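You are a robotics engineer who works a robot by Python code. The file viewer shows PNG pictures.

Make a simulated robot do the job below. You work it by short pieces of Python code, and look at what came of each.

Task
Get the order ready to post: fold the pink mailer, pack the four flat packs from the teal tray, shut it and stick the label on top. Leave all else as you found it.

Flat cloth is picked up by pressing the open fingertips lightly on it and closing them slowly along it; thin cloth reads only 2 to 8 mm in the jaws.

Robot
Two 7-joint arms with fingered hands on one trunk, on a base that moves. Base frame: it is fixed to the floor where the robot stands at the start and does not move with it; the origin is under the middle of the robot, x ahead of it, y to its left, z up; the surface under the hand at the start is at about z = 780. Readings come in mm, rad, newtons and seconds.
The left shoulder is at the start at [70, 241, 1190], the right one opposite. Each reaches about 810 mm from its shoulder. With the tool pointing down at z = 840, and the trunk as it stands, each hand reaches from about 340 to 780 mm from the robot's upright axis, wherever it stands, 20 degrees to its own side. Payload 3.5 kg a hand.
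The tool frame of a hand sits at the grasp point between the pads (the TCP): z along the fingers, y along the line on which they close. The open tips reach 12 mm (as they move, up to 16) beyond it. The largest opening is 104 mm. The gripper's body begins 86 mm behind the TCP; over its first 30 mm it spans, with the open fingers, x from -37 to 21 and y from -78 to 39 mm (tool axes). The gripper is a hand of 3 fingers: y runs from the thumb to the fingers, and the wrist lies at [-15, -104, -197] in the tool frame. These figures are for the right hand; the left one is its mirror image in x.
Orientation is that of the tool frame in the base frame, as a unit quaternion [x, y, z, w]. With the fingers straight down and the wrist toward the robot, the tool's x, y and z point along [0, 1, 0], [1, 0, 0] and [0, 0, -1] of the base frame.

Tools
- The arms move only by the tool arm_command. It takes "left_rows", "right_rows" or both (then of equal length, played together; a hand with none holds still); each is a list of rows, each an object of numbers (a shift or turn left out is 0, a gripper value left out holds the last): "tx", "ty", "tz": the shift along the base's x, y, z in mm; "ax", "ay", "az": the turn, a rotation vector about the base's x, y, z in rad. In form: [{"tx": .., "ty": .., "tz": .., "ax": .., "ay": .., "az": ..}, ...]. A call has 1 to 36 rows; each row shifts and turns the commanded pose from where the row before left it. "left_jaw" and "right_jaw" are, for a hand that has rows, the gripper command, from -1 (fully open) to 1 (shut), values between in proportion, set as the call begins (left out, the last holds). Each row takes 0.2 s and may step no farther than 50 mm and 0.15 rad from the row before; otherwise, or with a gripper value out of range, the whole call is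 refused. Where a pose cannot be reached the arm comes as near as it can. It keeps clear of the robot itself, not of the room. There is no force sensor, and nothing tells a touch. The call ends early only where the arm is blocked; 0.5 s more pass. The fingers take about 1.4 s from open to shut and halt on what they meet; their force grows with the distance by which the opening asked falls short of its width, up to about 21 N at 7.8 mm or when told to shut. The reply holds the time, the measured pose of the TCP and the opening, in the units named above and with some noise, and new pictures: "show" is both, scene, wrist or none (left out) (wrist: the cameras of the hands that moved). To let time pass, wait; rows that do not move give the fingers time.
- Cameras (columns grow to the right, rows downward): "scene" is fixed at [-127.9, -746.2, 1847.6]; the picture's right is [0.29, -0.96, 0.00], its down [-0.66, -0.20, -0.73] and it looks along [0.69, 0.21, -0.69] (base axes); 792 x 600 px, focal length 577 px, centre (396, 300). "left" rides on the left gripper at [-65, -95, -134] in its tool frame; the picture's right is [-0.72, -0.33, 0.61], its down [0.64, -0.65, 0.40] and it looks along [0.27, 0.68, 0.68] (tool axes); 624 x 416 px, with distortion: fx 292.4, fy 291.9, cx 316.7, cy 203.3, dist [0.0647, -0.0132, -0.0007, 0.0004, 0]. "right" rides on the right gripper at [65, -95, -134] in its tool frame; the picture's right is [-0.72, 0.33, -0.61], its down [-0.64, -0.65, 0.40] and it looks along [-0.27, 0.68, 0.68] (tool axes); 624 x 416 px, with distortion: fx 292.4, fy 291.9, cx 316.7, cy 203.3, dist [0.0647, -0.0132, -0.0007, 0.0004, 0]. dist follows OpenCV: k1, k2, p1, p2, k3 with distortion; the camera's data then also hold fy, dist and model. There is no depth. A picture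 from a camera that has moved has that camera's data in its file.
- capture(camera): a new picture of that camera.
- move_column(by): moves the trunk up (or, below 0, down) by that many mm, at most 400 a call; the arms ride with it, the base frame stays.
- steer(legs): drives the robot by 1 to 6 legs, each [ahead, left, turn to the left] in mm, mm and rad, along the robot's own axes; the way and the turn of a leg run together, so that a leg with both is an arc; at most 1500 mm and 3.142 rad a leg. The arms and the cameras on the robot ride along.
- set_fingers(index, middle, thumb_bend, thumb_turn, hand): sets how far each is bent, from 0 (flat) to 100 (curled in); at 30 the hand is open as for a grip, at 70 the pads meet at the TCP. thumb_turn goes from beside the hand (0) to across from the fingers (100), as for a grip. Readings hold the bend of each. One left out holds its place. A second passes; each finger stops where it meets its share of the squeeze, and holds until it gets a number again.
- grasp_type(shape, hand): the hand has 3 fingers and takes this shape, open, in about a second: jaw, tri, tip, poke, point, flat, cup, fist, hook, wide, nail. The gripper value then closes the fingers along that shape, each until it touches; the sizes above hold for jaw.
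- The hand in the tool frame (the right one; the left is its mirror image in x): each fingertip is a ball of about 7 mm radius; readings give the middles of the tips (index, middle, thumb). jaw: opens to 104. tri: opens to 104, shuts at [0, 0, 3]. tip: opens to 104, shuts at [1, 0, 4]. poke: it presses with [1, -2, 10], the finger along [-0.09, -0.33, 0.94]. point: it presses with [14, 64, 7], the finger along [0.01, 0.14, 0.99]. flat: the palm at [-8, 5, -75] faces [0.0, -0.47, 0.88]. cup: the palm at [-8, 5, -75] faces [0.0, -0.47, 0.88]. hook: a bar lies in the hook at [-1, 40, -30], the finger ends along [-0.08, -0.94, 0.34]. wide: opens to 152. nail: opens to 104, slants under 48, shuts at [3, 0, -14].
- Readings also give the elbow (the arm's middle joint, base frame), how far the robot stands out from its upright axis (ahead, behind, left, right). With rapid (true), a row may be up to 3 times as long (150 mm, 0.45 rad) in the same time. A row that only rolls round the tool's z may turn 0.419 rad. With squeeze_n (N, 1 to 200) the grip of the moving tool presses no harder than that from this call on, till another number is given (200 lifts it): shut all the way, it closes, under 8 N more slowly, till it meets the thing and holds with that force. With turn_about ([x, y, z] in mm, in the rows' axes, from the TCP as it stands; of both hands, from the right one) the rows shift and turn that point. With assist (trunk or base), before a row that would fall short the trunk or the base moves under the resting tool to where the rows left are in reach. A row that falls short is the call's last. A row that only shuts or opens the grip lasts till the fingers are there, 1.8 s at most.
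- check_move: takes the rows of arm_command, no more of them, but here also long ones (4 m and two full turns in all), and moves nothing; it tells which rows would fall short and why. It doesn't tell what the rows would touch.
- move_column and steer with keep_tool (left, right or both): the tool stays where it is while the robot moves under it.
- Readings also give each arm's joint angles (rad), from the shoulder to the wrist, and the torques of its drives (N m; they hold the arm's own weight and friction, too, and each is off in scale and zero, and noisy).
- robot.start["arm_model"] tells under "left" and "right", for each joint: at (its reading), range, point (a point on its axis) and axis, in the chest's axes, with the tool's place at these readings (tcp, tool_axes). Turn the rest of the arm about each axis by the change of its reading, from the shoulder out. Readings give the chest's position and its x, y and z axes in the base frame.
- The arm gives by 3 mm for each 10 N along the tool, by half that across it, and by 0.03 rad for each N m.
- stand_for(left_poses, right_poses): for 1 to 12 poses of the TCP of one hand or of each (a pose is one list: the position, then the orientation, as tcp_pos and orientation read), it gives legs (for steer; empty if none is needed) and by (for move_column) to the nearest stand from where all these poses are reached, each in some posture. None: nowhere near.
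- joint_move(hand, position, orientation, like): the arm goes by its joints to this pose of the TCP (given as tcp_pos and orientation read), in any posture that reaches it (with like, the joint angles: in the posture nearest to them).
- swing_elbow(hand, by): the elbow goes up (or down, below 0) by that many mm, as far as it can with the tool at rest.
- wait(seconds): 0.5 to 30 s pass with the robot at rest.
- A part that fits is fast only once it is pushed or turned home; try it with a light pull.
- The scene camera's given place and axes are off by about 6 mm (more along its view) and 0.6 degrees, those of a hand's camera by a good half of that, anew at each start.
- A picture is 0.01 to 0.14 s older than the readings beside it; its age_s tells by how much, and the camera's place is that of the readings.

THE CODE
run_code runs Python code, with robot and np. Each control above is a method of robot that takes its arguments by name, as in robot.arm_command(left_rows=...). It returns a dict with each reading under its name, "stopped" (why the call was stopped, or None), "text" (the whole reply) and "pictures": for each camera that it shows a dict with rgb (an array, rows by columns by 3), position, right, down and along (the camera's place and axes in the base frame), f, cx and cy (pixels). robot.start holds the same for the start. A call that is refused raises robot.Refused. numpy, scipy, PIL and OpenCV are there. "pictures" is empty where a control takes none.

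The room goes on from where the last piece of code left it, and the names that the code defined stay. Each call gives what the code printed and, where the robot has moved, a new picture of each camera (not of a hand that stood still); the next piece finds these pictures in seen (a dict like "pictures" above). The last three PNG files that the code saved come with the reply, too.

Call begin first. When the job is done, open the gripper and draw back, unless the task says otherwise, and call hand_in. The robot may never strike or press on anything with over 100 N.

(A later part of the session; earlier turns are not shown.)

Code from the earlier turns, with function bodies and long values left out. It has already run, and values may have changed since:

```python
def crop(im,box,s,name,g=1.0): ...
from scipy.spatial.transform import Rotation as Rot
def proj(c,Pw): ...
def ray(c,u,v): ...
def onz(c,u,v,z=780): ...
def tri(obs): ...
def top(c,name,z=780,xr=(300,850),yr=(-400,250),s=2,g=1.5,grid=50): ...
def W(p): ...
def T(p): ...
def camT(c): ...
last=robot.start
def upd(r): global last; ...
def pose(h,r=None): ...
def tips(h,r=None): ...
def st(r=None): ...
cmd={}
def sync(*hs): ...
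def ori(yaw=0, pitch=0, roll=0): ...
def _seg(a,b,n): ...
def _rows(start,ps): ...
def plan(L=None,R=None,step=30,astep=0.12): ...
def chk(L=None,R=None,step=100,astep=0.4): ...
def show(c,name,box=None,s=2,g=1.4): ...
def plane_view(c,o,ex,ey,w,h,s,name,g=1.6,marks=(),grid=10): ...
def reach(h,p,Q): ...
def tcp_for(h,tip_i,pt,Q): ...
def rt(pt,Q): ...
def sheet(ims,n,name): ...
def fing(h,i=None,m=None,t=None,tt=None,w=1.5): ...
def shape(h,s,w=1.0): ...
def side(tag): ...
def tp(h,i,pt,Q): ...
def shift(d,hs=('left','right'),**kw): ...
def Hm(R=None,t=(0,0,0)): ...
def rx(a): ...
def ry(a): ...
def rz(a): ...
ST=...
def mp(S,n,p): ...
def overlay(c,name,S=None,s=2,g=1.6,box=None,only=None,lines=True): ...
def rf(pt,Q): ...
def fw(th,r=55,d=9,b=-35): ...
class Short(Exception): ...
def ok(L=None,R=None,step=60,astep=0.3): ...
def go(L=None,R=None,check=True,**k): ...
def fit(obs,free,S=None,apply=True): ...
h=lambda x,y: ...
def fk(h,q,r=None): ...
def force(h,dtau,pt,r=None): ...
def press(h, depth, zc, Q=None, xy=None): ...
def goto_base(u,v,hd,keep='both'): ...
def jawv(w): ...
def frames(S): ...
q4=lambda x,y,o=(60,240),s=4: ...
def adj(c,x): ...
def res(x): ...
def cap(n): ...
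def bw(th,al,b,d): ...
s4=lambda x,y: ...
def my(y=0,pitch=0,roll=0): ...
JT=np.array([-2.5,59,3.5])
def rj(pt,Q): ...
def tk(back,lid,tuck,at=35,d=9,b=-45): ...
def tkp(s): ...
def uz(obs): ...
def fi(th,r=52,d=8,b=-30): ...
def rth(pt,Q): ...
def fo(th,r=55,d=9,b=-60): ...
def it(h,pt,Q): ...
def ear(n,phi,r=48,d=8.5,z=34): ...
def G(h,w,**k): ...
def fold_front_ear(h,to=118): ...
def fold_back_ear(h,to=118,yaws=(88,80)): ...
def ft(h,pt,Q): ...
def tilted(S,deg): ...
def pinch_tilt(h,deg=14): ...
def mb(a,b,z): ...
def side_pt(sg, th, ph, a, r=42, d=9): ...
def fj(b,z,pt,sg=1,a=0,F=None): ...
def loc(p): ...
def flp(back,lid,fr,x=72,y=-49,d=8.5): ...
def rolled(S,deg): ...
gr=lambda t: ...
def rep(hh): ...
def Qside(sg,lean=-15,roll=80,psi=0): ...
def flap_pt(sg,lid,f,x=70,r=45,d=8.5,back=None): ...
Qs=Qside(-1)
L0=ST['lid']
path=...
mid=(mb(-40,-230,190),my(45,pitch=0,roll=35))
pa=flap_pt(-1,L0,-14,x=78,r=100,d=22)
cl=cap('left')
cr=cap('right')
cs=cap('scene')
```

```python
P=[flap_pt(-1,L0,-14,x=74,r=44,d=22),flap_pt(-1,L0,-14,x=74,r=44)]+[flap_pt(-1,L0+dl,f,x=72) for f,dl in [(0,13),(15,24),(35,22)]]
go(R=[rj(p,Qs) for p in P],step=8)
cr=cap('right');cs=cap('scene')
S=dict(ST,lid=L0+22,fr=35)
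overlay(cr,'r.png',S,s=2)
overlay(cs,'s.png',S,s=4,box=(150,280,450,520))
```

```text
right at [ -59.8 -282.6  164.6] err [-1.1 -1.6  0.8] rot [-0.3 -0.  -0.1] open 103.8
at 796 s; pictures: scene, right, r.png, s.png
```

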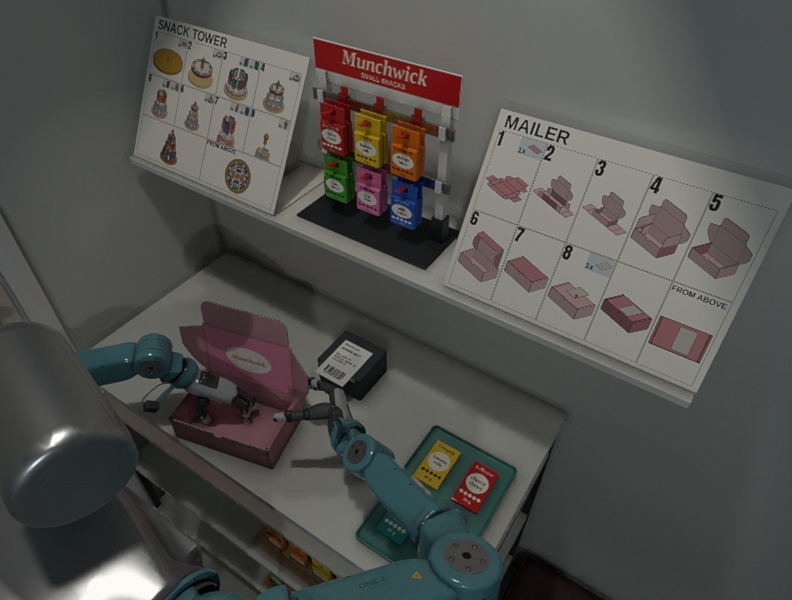

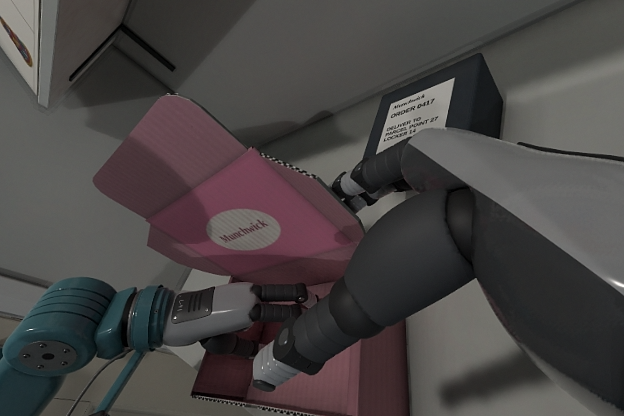

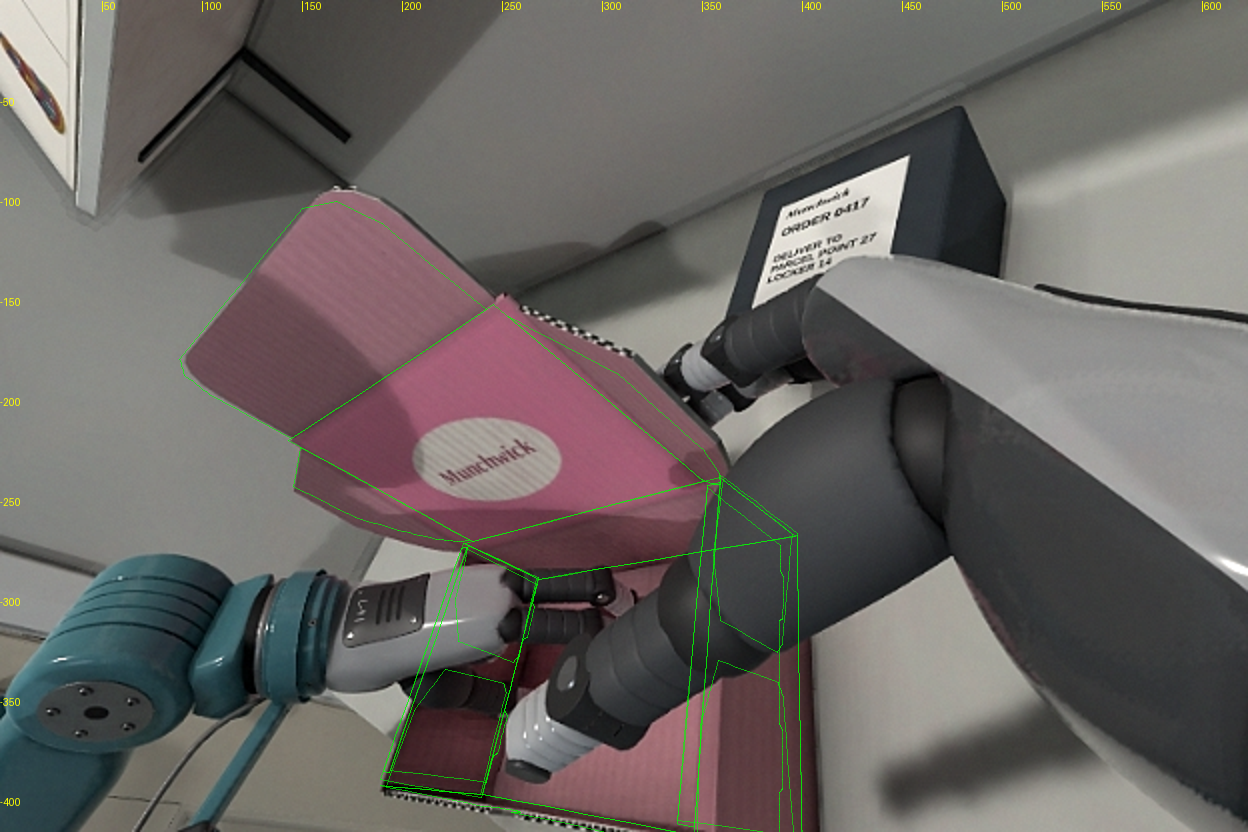

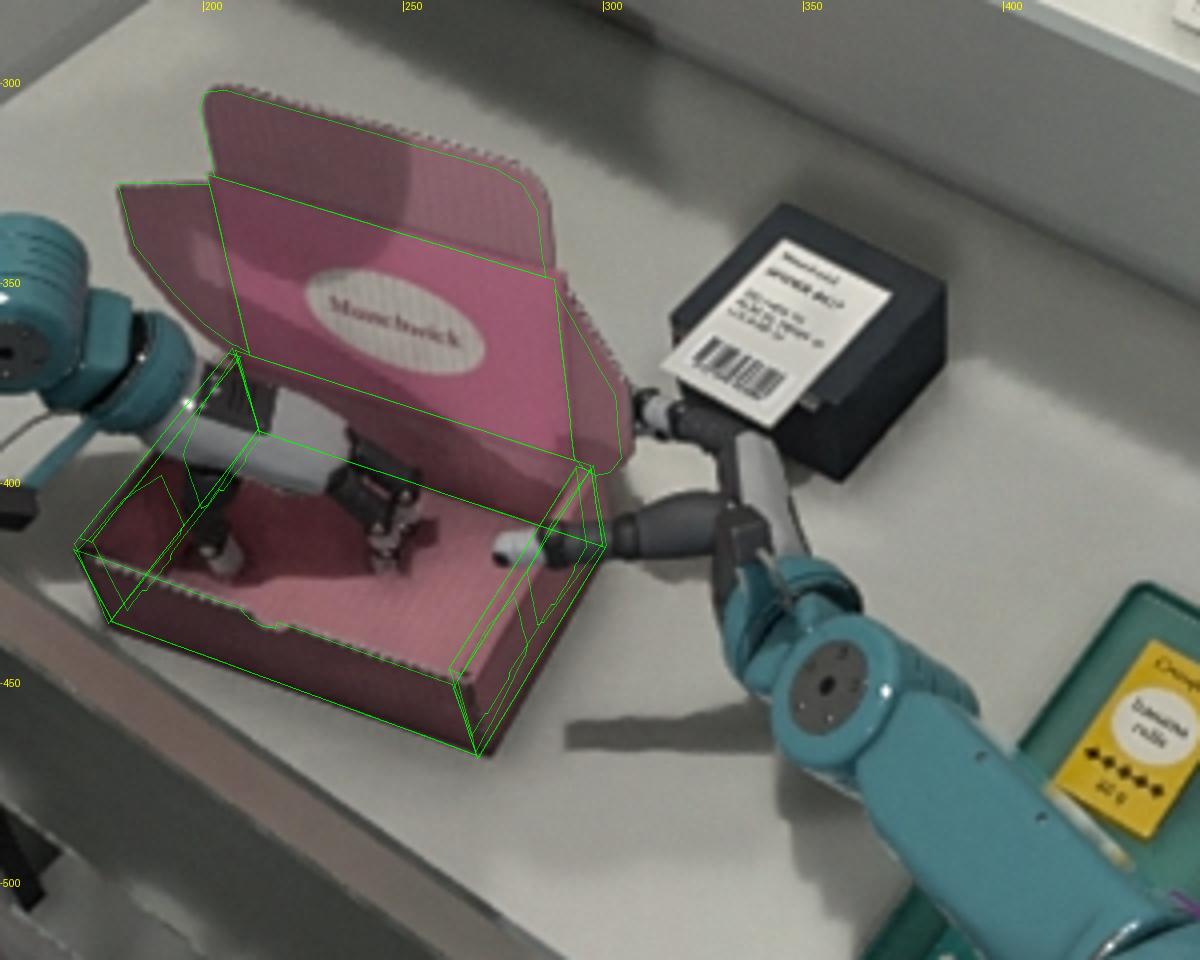

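```python
P=[flap_pt(-1,L0+dl,f,x=72) for f,dl in [(55,17),(75,9),(90,3),(106,-2)]]
go(R=[rj(p,Qs) for p in P],step=7);upd(robot.wait(seconds=5))
c0=cap('right');S=dict(ST,lid=L0-2,fr=106)
overlay(c0,'r0.png',S,s=1.5)
go(R=rj(flap_pt(-1,L0,75,x=72,d=30),Qs),step=10)
cr=cap('right');cs=cap('scene');cl=cap('left')
S=dict(ST,lid=L0,fr=84)
overlay(cr,'r.png',S,s=2)
overlay(cs,'s.png',S,s=4,box=(150,280,450,520))
```

```text
right at [ -61.9 -236.6  175.3] err [-0.5 -2.2 -0.4] rot [-0.4  0.1 -0.1] open 103.7
  right at [ -47.  -277.6  171.9] err [-0.9 -0.6  0.8] rot [-0.3 -0.1  0. ] open 103.5
at 805 s; pictures: scene, right, r0.png, r.png, s.png
```

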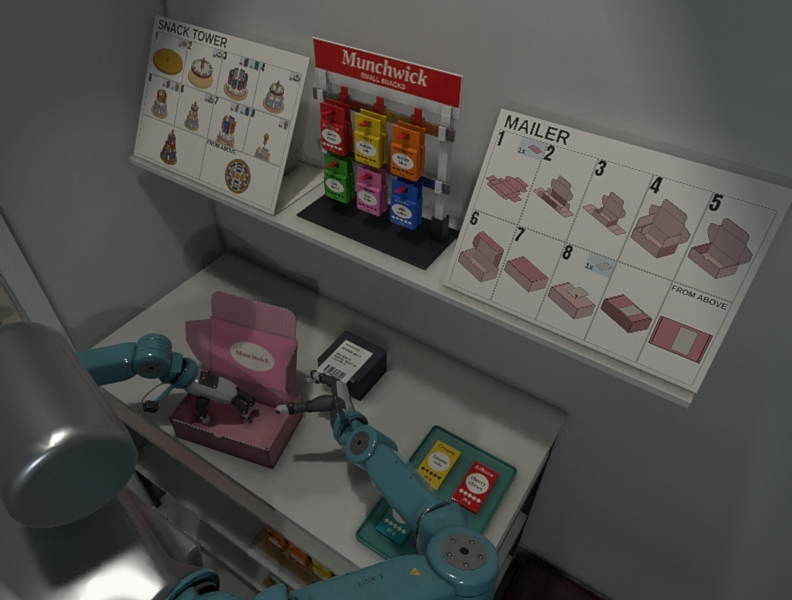

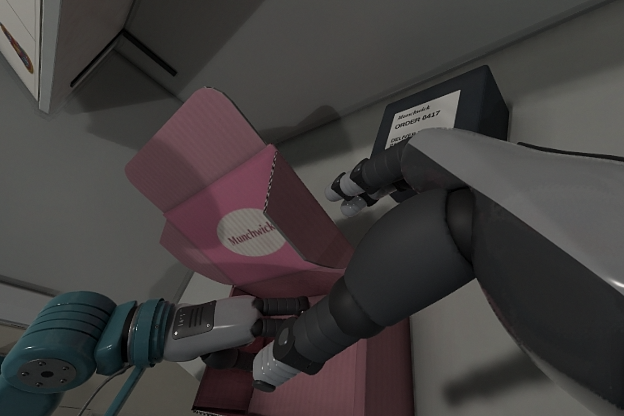

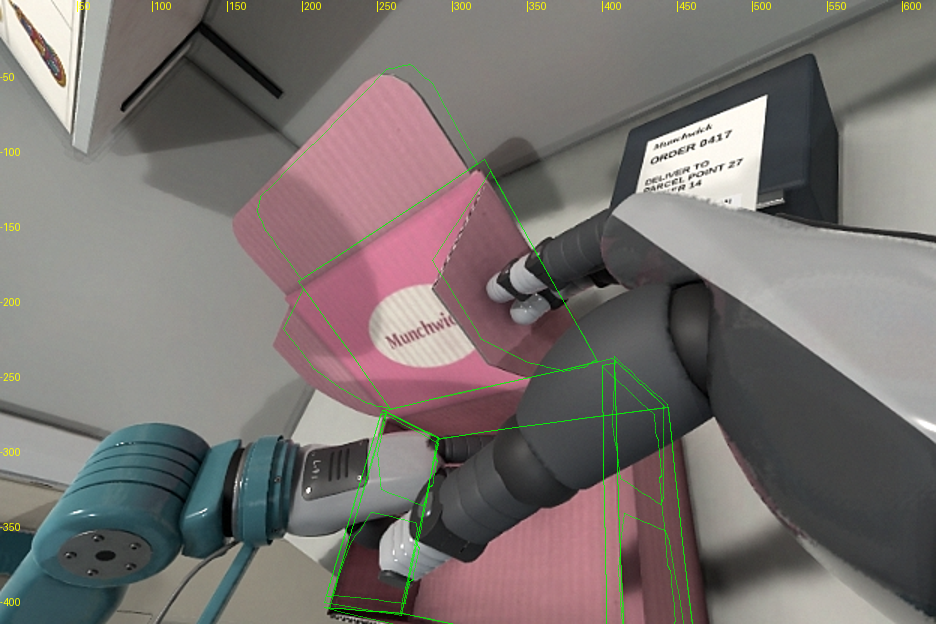

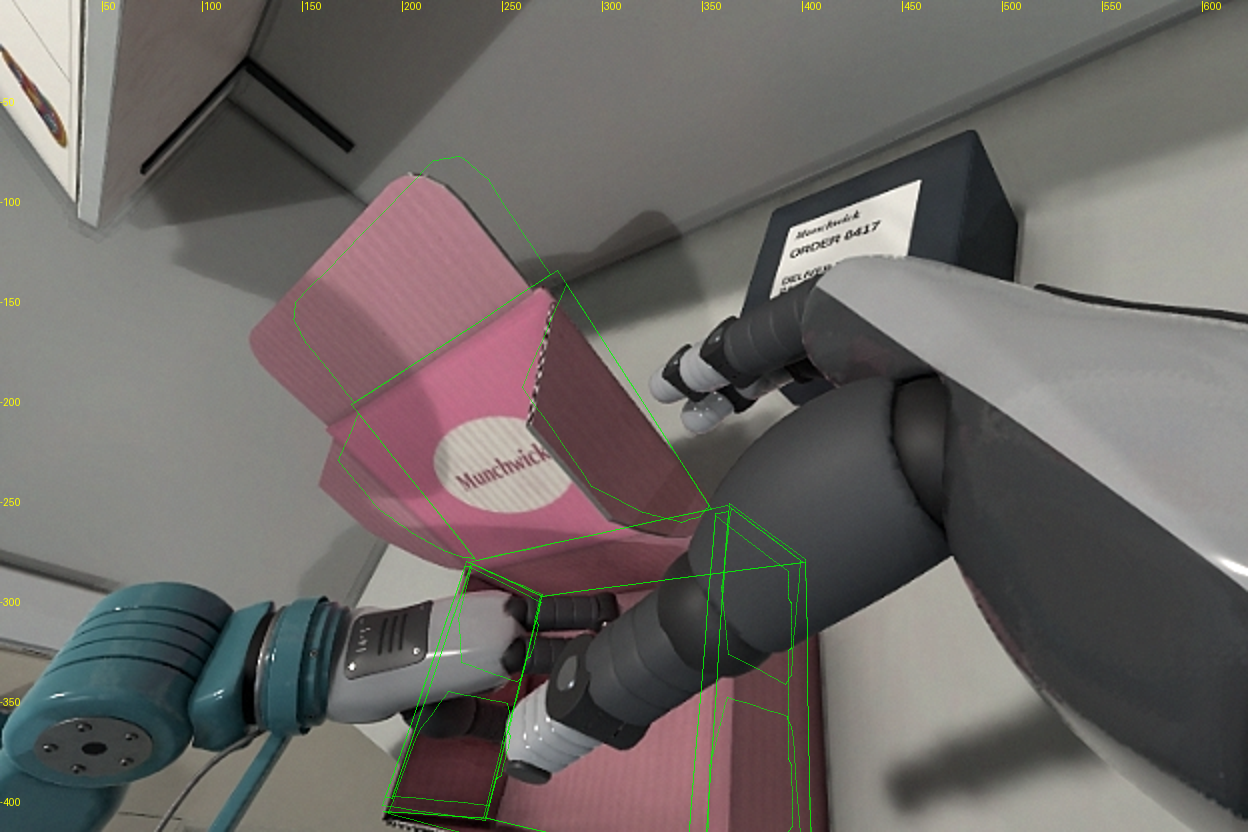

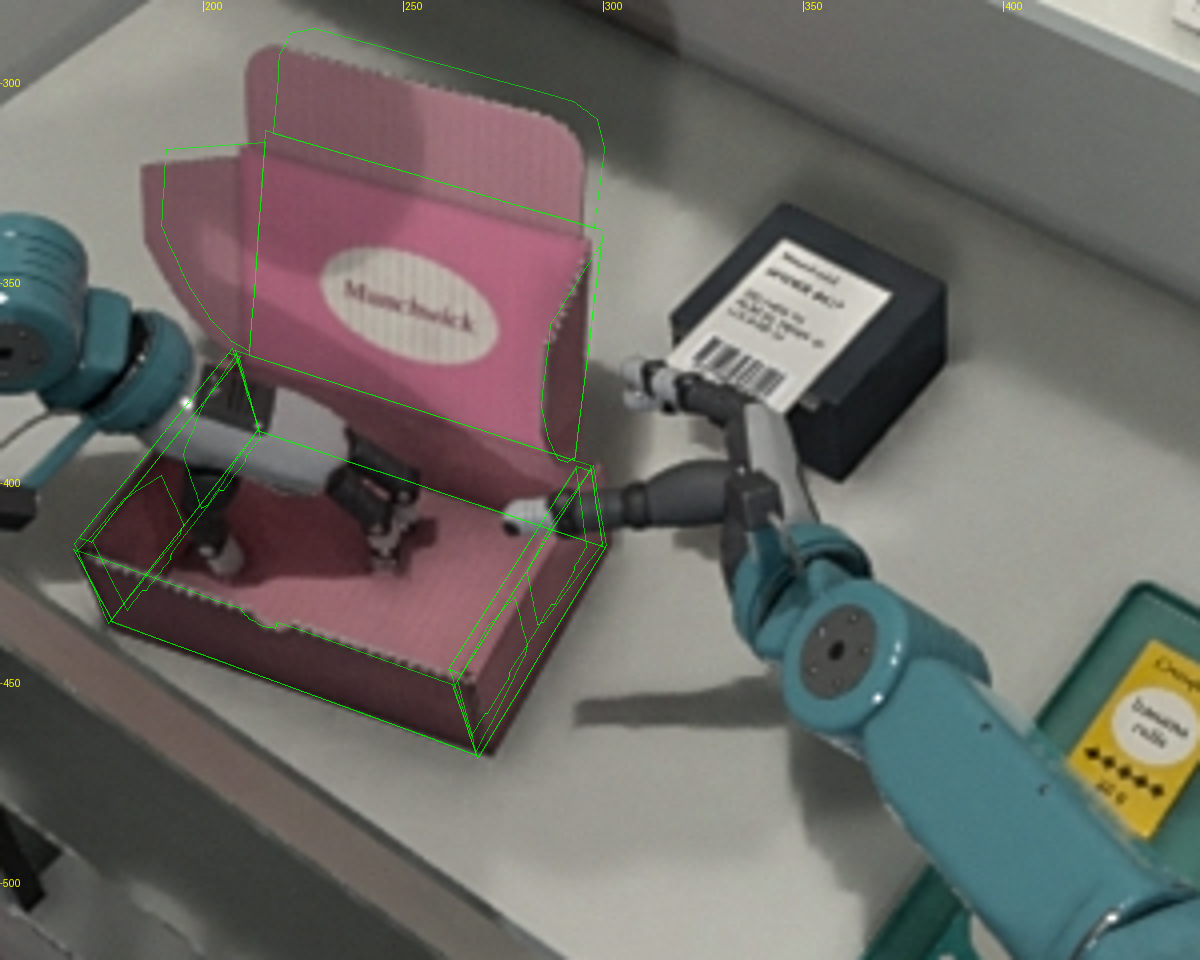

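```python
o=(150,280)
overlay(cr,'r.png',S,s=6,lines=False,box=(240,125,380,285))
obs=[(cr,'fr',(107,-62),h(530,425)),(cr,'fr',(61,-62),h(612,521)),(cr,'fr',(128,0),h(552,301)),(cr,'lid',(137,102),h(326,429)),(cr,'fl',(107,62),h(320,485)),
(cs,'fr',(107,-62),q4(546,343,o,4)),(cs,'lid',(137,102),q4(240,147,o,4)),(cs,'lid',(137,-102),q4(588,240,o,4)),(cs,'fl',(107,62),q4(141,167,o,4))]
fit(obs,['lid','fr'],S=dict(ST,fr=80),apply=False)
fit(obs,['lid','fr','v','u'],S=dict(ST,fr=80),apply=False)
overlay(cl,'l.png',dict(ST,lid=-16,fr=80),s=2)
```

```text
{'lid': -16.1, 'fr': 76.9} res [-0.3  0.6 -0.5 -2.8 -4.   1.5 -1.5 -3.8  0.  -4.5  0.5  3.7  0.6 -1.6 -1.   0.7  1.5 -1.8]
{'lid': -19.2, 'fr': 75.6, 'v': -140.5, 'u': -98.1} res [ 0.3  0.3 -0.8 -0.1 -1.5  3.8  0.4 -2.5  0.8 -2.5  1.3  4.1  1.  -0.4 -0.6  1.9  1.4 -0.3]
at 805 s; pictures: r.png, l.png
```

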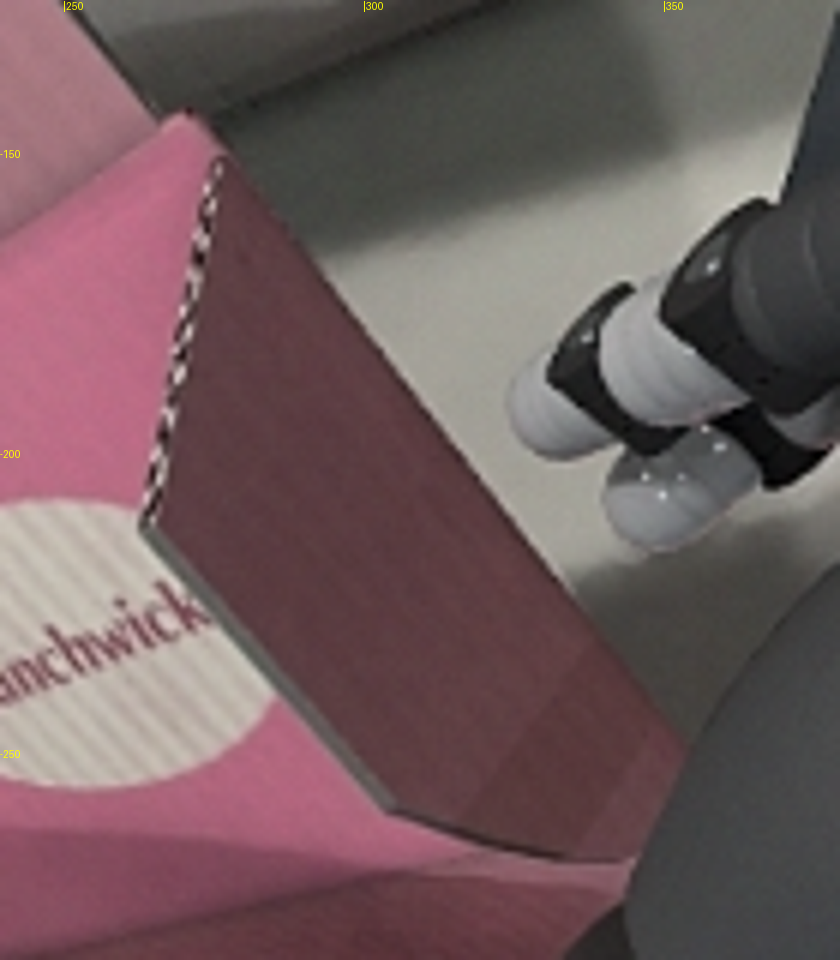

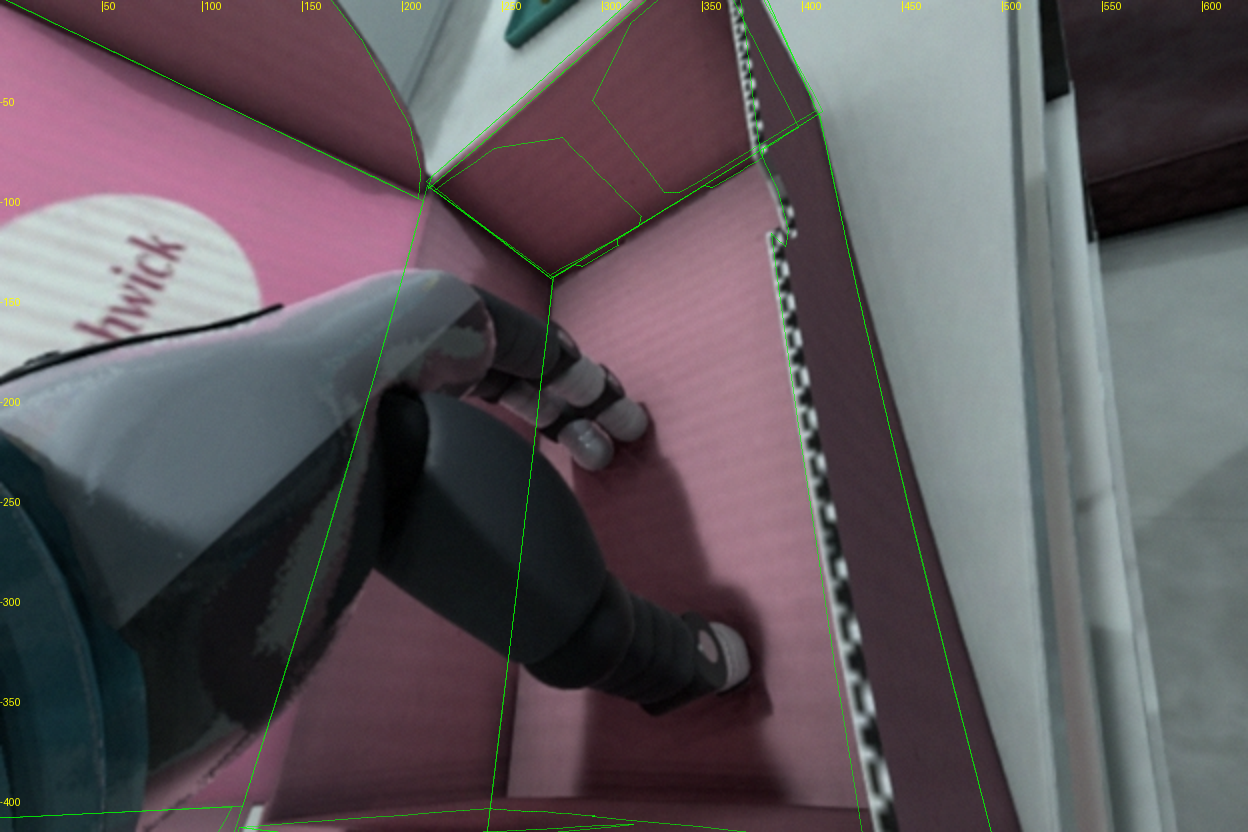

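```python
ST.update(lid=-16,fr=77);L0=-16
P=[flap_pt(-1,L0+dl,f,x=72) for f,dl in [(85,0),(100,-3),(113.5,-6)]]
go(R=[rj(p,Qs) for p in P],step=7);upd(robot.wait(seconds=5))
go(R=rj(flap_pt(-1,L0,80,x=72,d=30),Qs),step=10)
cr=cap('right');cs=cap('scene');cl=cap('left')
S=dict(ST,fr=85)
overlay(cr,'r.png',S,s=5,box=(140,115,380,295))
overlay(cs,'s.png',S,s=4,box=(150,280,450,520))
```

```text
right at [ -70.1 -232.3  174.8] err [-1.3 -2.2  0.4] rot [-0.3 -0.  -0.1] open 104.1
  right at [ -63.3 -276.4  172.6] err [-1.3  0.8  1.6] rot [-0.2  0.1 -0. ] open 103.6
at 814 s; pictures: scene, right, r.png, s.png
```

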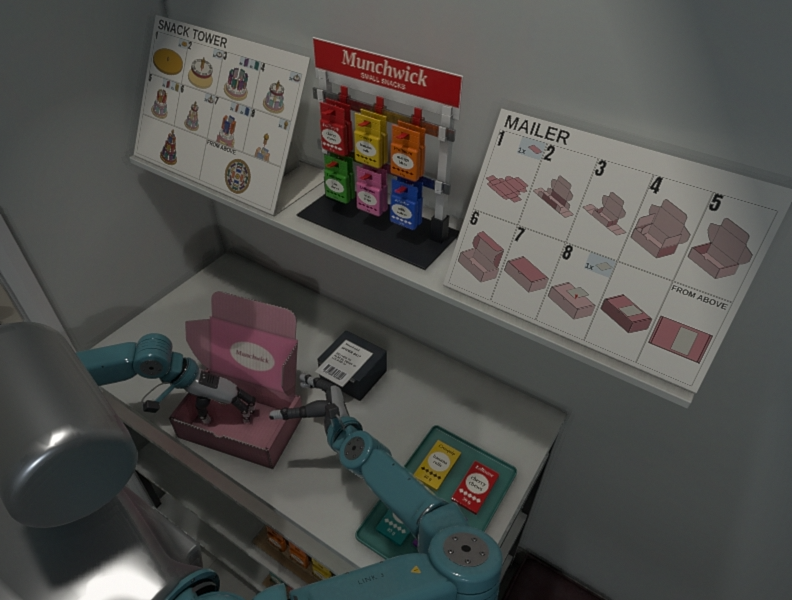

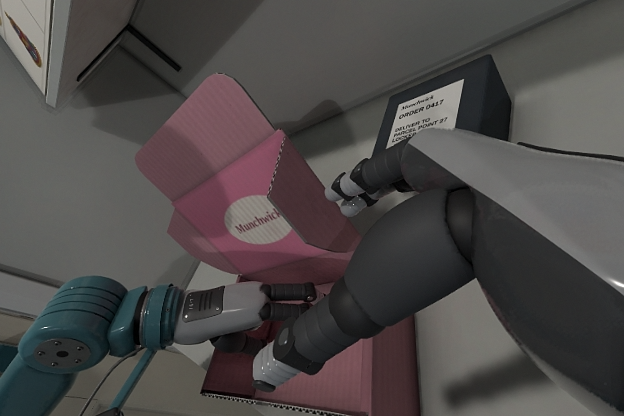

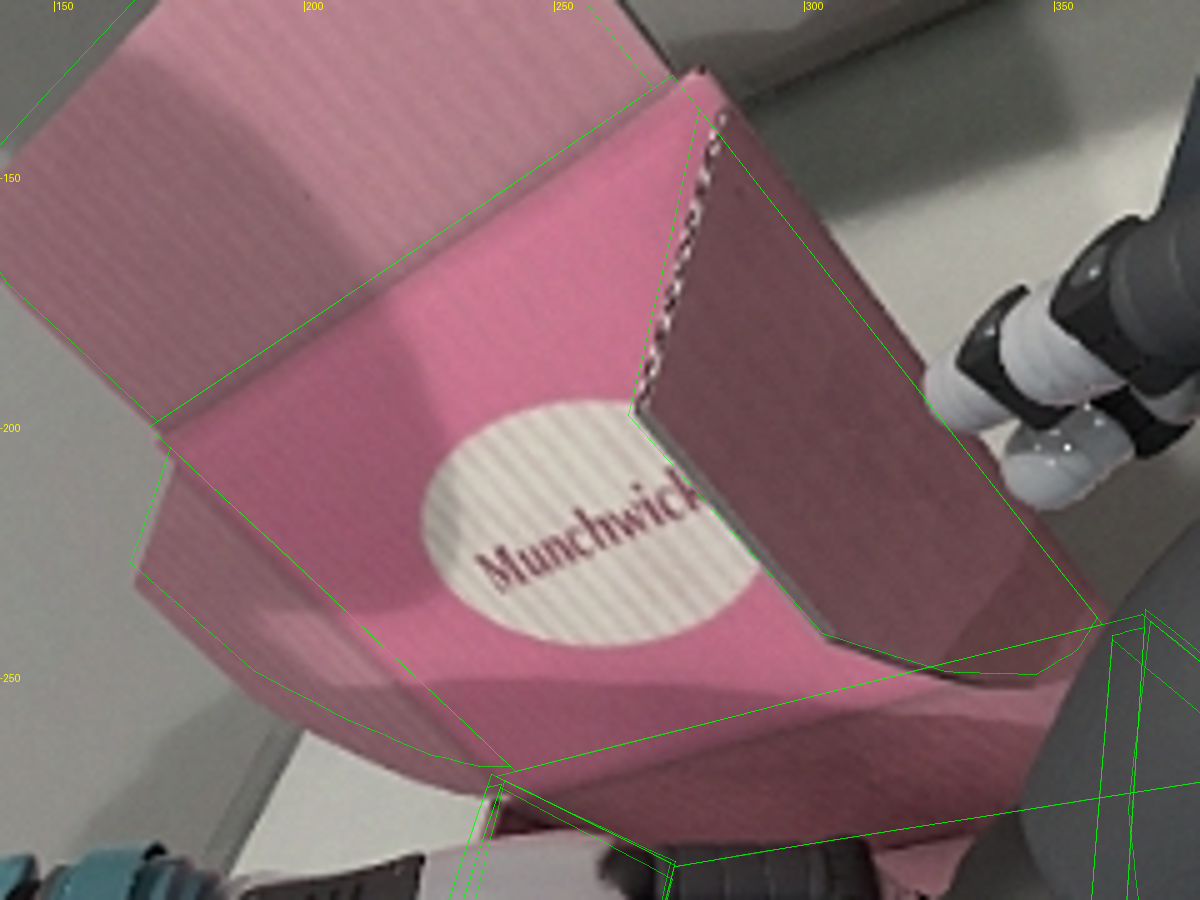

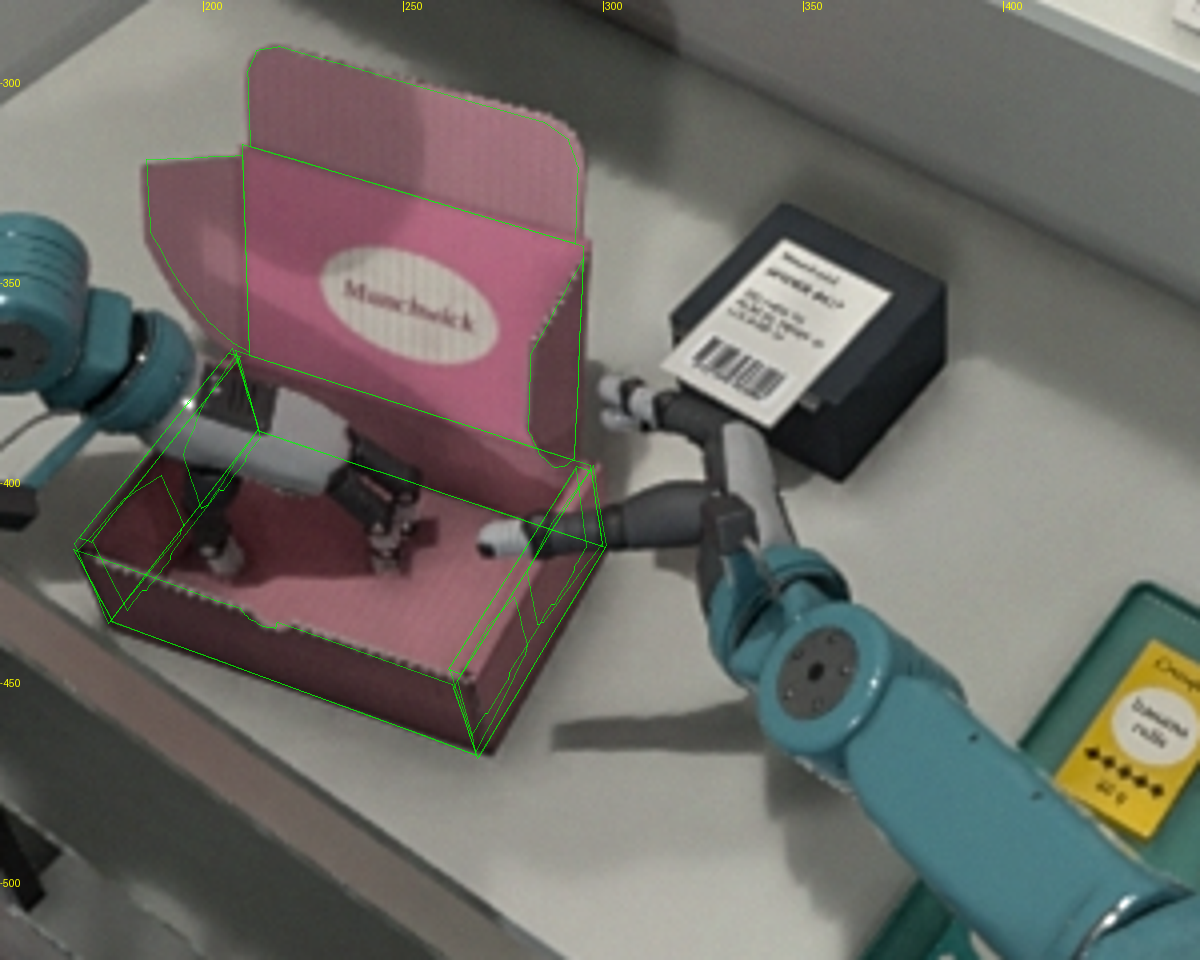

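```python
ST.update(fr=86)
go(L=(cmd['left'][0]+[0,0,125],None),step=20);sync('left')
go(L=(mb(-30,170,170),my(-60)),R=(cmd['right'][0]+[-50,-30,10],None),step=25,lj=-1)
goto_base(-585,-325,0)
go(R=[(mb(-70,-130,170),my(35,roll=35)),(mb(-10,-10,130),my(45))],rj=jawv(70),step=25)
press('right',8,13)
Ql=Qside(1)
JL=JT*np.array([-1,1,1])
def lj(pt,Q): return (np.asarray(pt,float)-Q.apply(JL),Q)
pa=flap_pt(1,L0,0,x=76,r=100,d=22)
print(reach('left',*lj(pa,Ql)))
go(L=[(mb(-10,220,180),my(-35,roll=-35)),lj(pa,Ql)],step=25)
st()
cl=cap('left'); cr=cap('right');cs=cap('scene')
overlay(cl,'l.png',ST,s=2)
overlay(cs,'s.png',ST,s=4,box=(80,270,380,510))
```

```text
left at [-102.2 -103.5  132.2] err [-1.2  0.7  1.6] rot [-0.  -0.3  0.1] open 71.5
  left at [-154.7   23.   170.6] err [1.4 1.  0.6] rot [ 0.1 -0.2  0.3] open 95.4
  right at [-113.3 -306.5  180.5] err [-1.2  0.7 -0.5] rot [-0.2  0.1 -0. ] open 103.6
  !! left elbow [-459.9  235.7  407.2]
base None [-585.9 -327. ] 0.3 elbows [-475.7  211.4  370.2] [-270.1 -759.5  329.7]
  right at [ -98.6 -147.6  131.6] err [-0.3  2.   1.6] rot [-0.2  0.1  0.2] open 72.4
  !! left elbow [-475.7  211.4  370.2]
  !! left elbow [-475.7  211.4  370.2]
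  !! left elbow [-475.7  211.4  370.2]
  !! left elbow [-475.7  211.4  370.2]
 press right [ -97.8 -148.3   14.4] give [1.8 2.  9.4] F [ -0.9   0.1 -16.9] [43.0, 45.0, 43.0, 99.0]
(473, array([-212.9,  246.7,  202.7]))
  left at [-80.   74.2 156.6] err [-2.2 -0.7 -0.4] rot [ 0.1  0.2 -0. ] open 95.4
  !! left elbow [-477.6  205.5  296.5]
t 832.5 stopped None robot [-586. -327.] -15.2 chest [-523.5 -329.5  372.8]
left [-80.   74.2 156.6] y [0.94, 0.21, -0.26] z [0.17, -0.97, -0.17] jaw open 95.4 elb [-477.6  205.5  296.5] q [0.18, 1.35, -0.31, 1.46, 2.85, -0.76, -0.04]
   tips [[-21.7, 83.4, 145.8], [-27.0, 83.5, 130.2], [-134.7, 60.9, 171.7]] bend [30.0, 30.0, 35.0, 97.0]
right [ -98.  -148.5   14.2] y [0.54, 0.84, 0.01] z [0.01, 0.01, -1.0] jaw open 68.0 elb [-224.7 -506.   271.4] q [1.42, -0.11, -1.7, 1.2, 0.99, -0.78, 0.52]
   tips [[-80.7, -110.1, 10.2], [-67.0, -119.7, 11.8], [-121.6, -185.3, 11.2]] bend [43.0, 45.0, 44.0, 99.0]
at 833 s; pictures: scene, right, left, l.png, s.png
```

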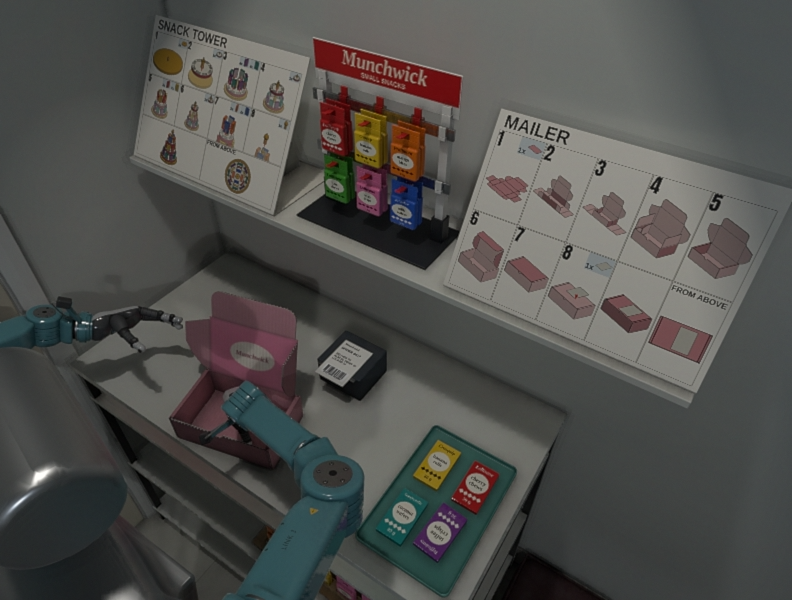

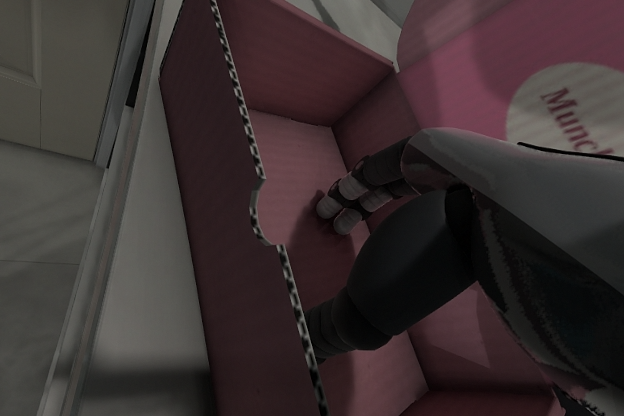

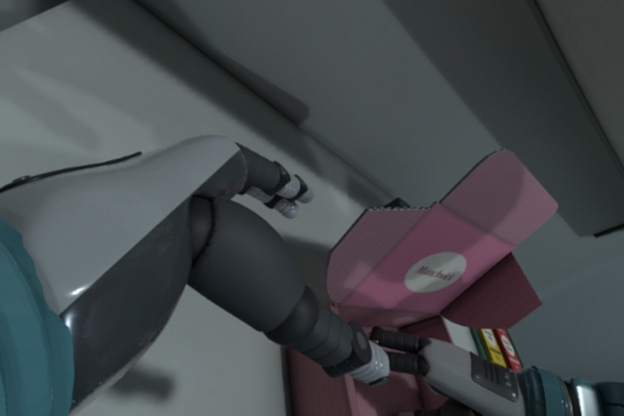

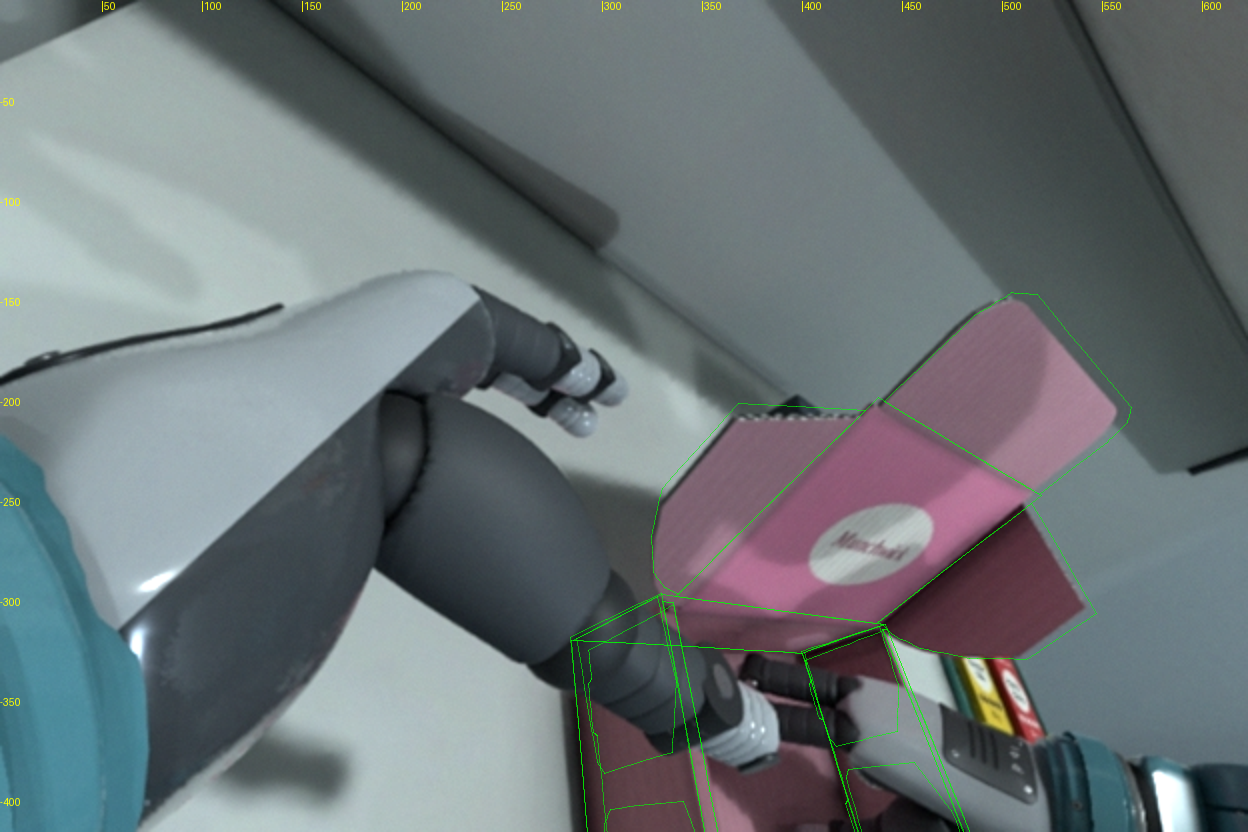

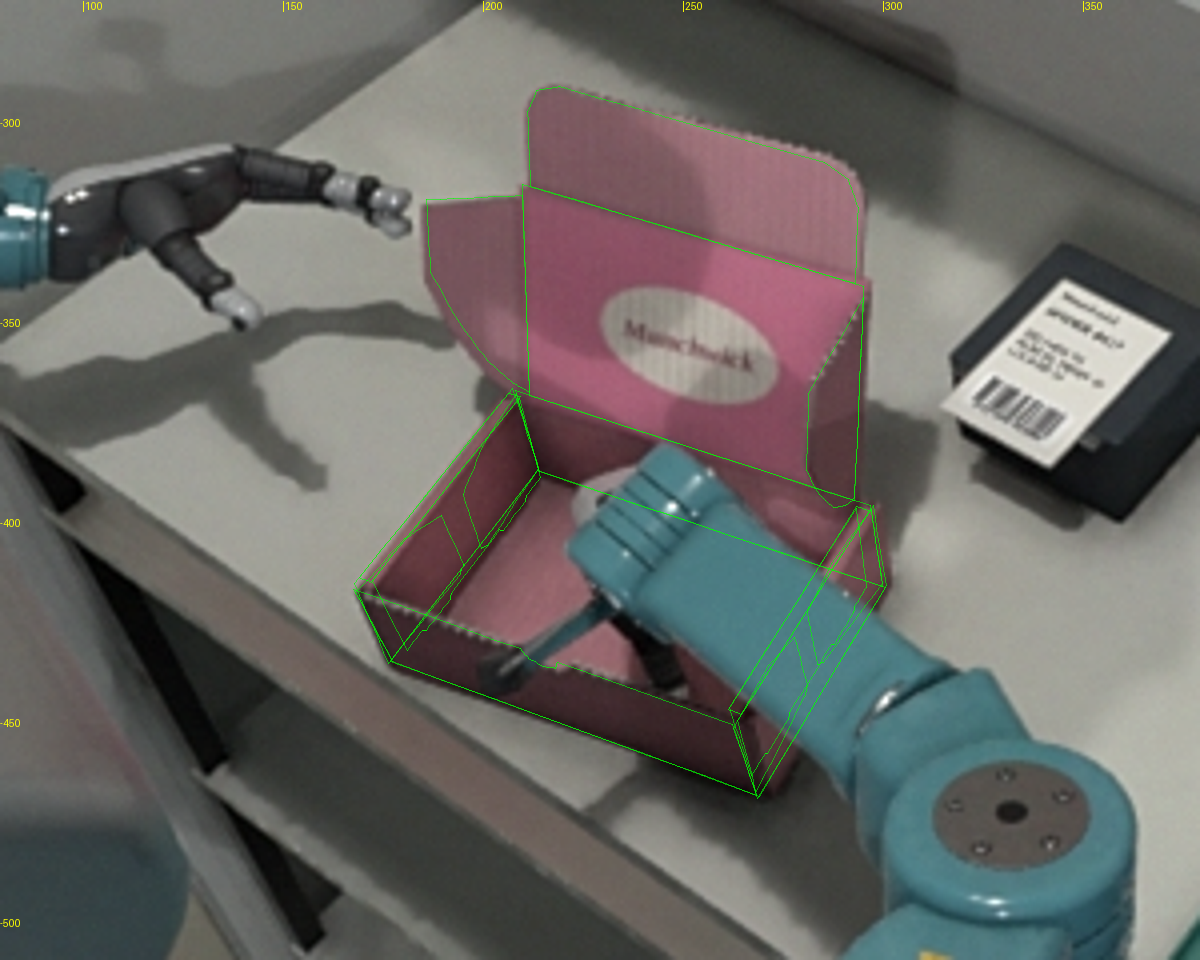

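```python
upd(robot.swing_elbow(hand='left',by=-90));sync('left');print(T(last['left_elbow']))
P=[flap_pt(1,L0,0,x=74,r=45,d=20),flap_pt(1,L0,0,x=74,r=45)]+[flap_pt(1,L0+dl,f,x=72,r=46) for f,dl in [(15,13),(30,26),(45,24)]]
go(L=[lj(p,Ql) for p in P],step=8);print(T(last['left_elbow']))
cl=cap('left');cs=cap('scene')
S=dict(ST,lid=L0+24,fl=45)
overlay(cl,'l.png',S,s=2)
overlay(cs,'s.png',S,s=4,box=(80,270,380,510))
```

```text
[-484.6  166.5  203.2]
  left at [-139.9   -0.6  159.5] err [1.4 1.2 0.5] rot [ 0.  -0.3  0.3] open 97.5
[-559.   154.5  196.3]
at 842 s; pictures: scene, left, l.png, s.png
```

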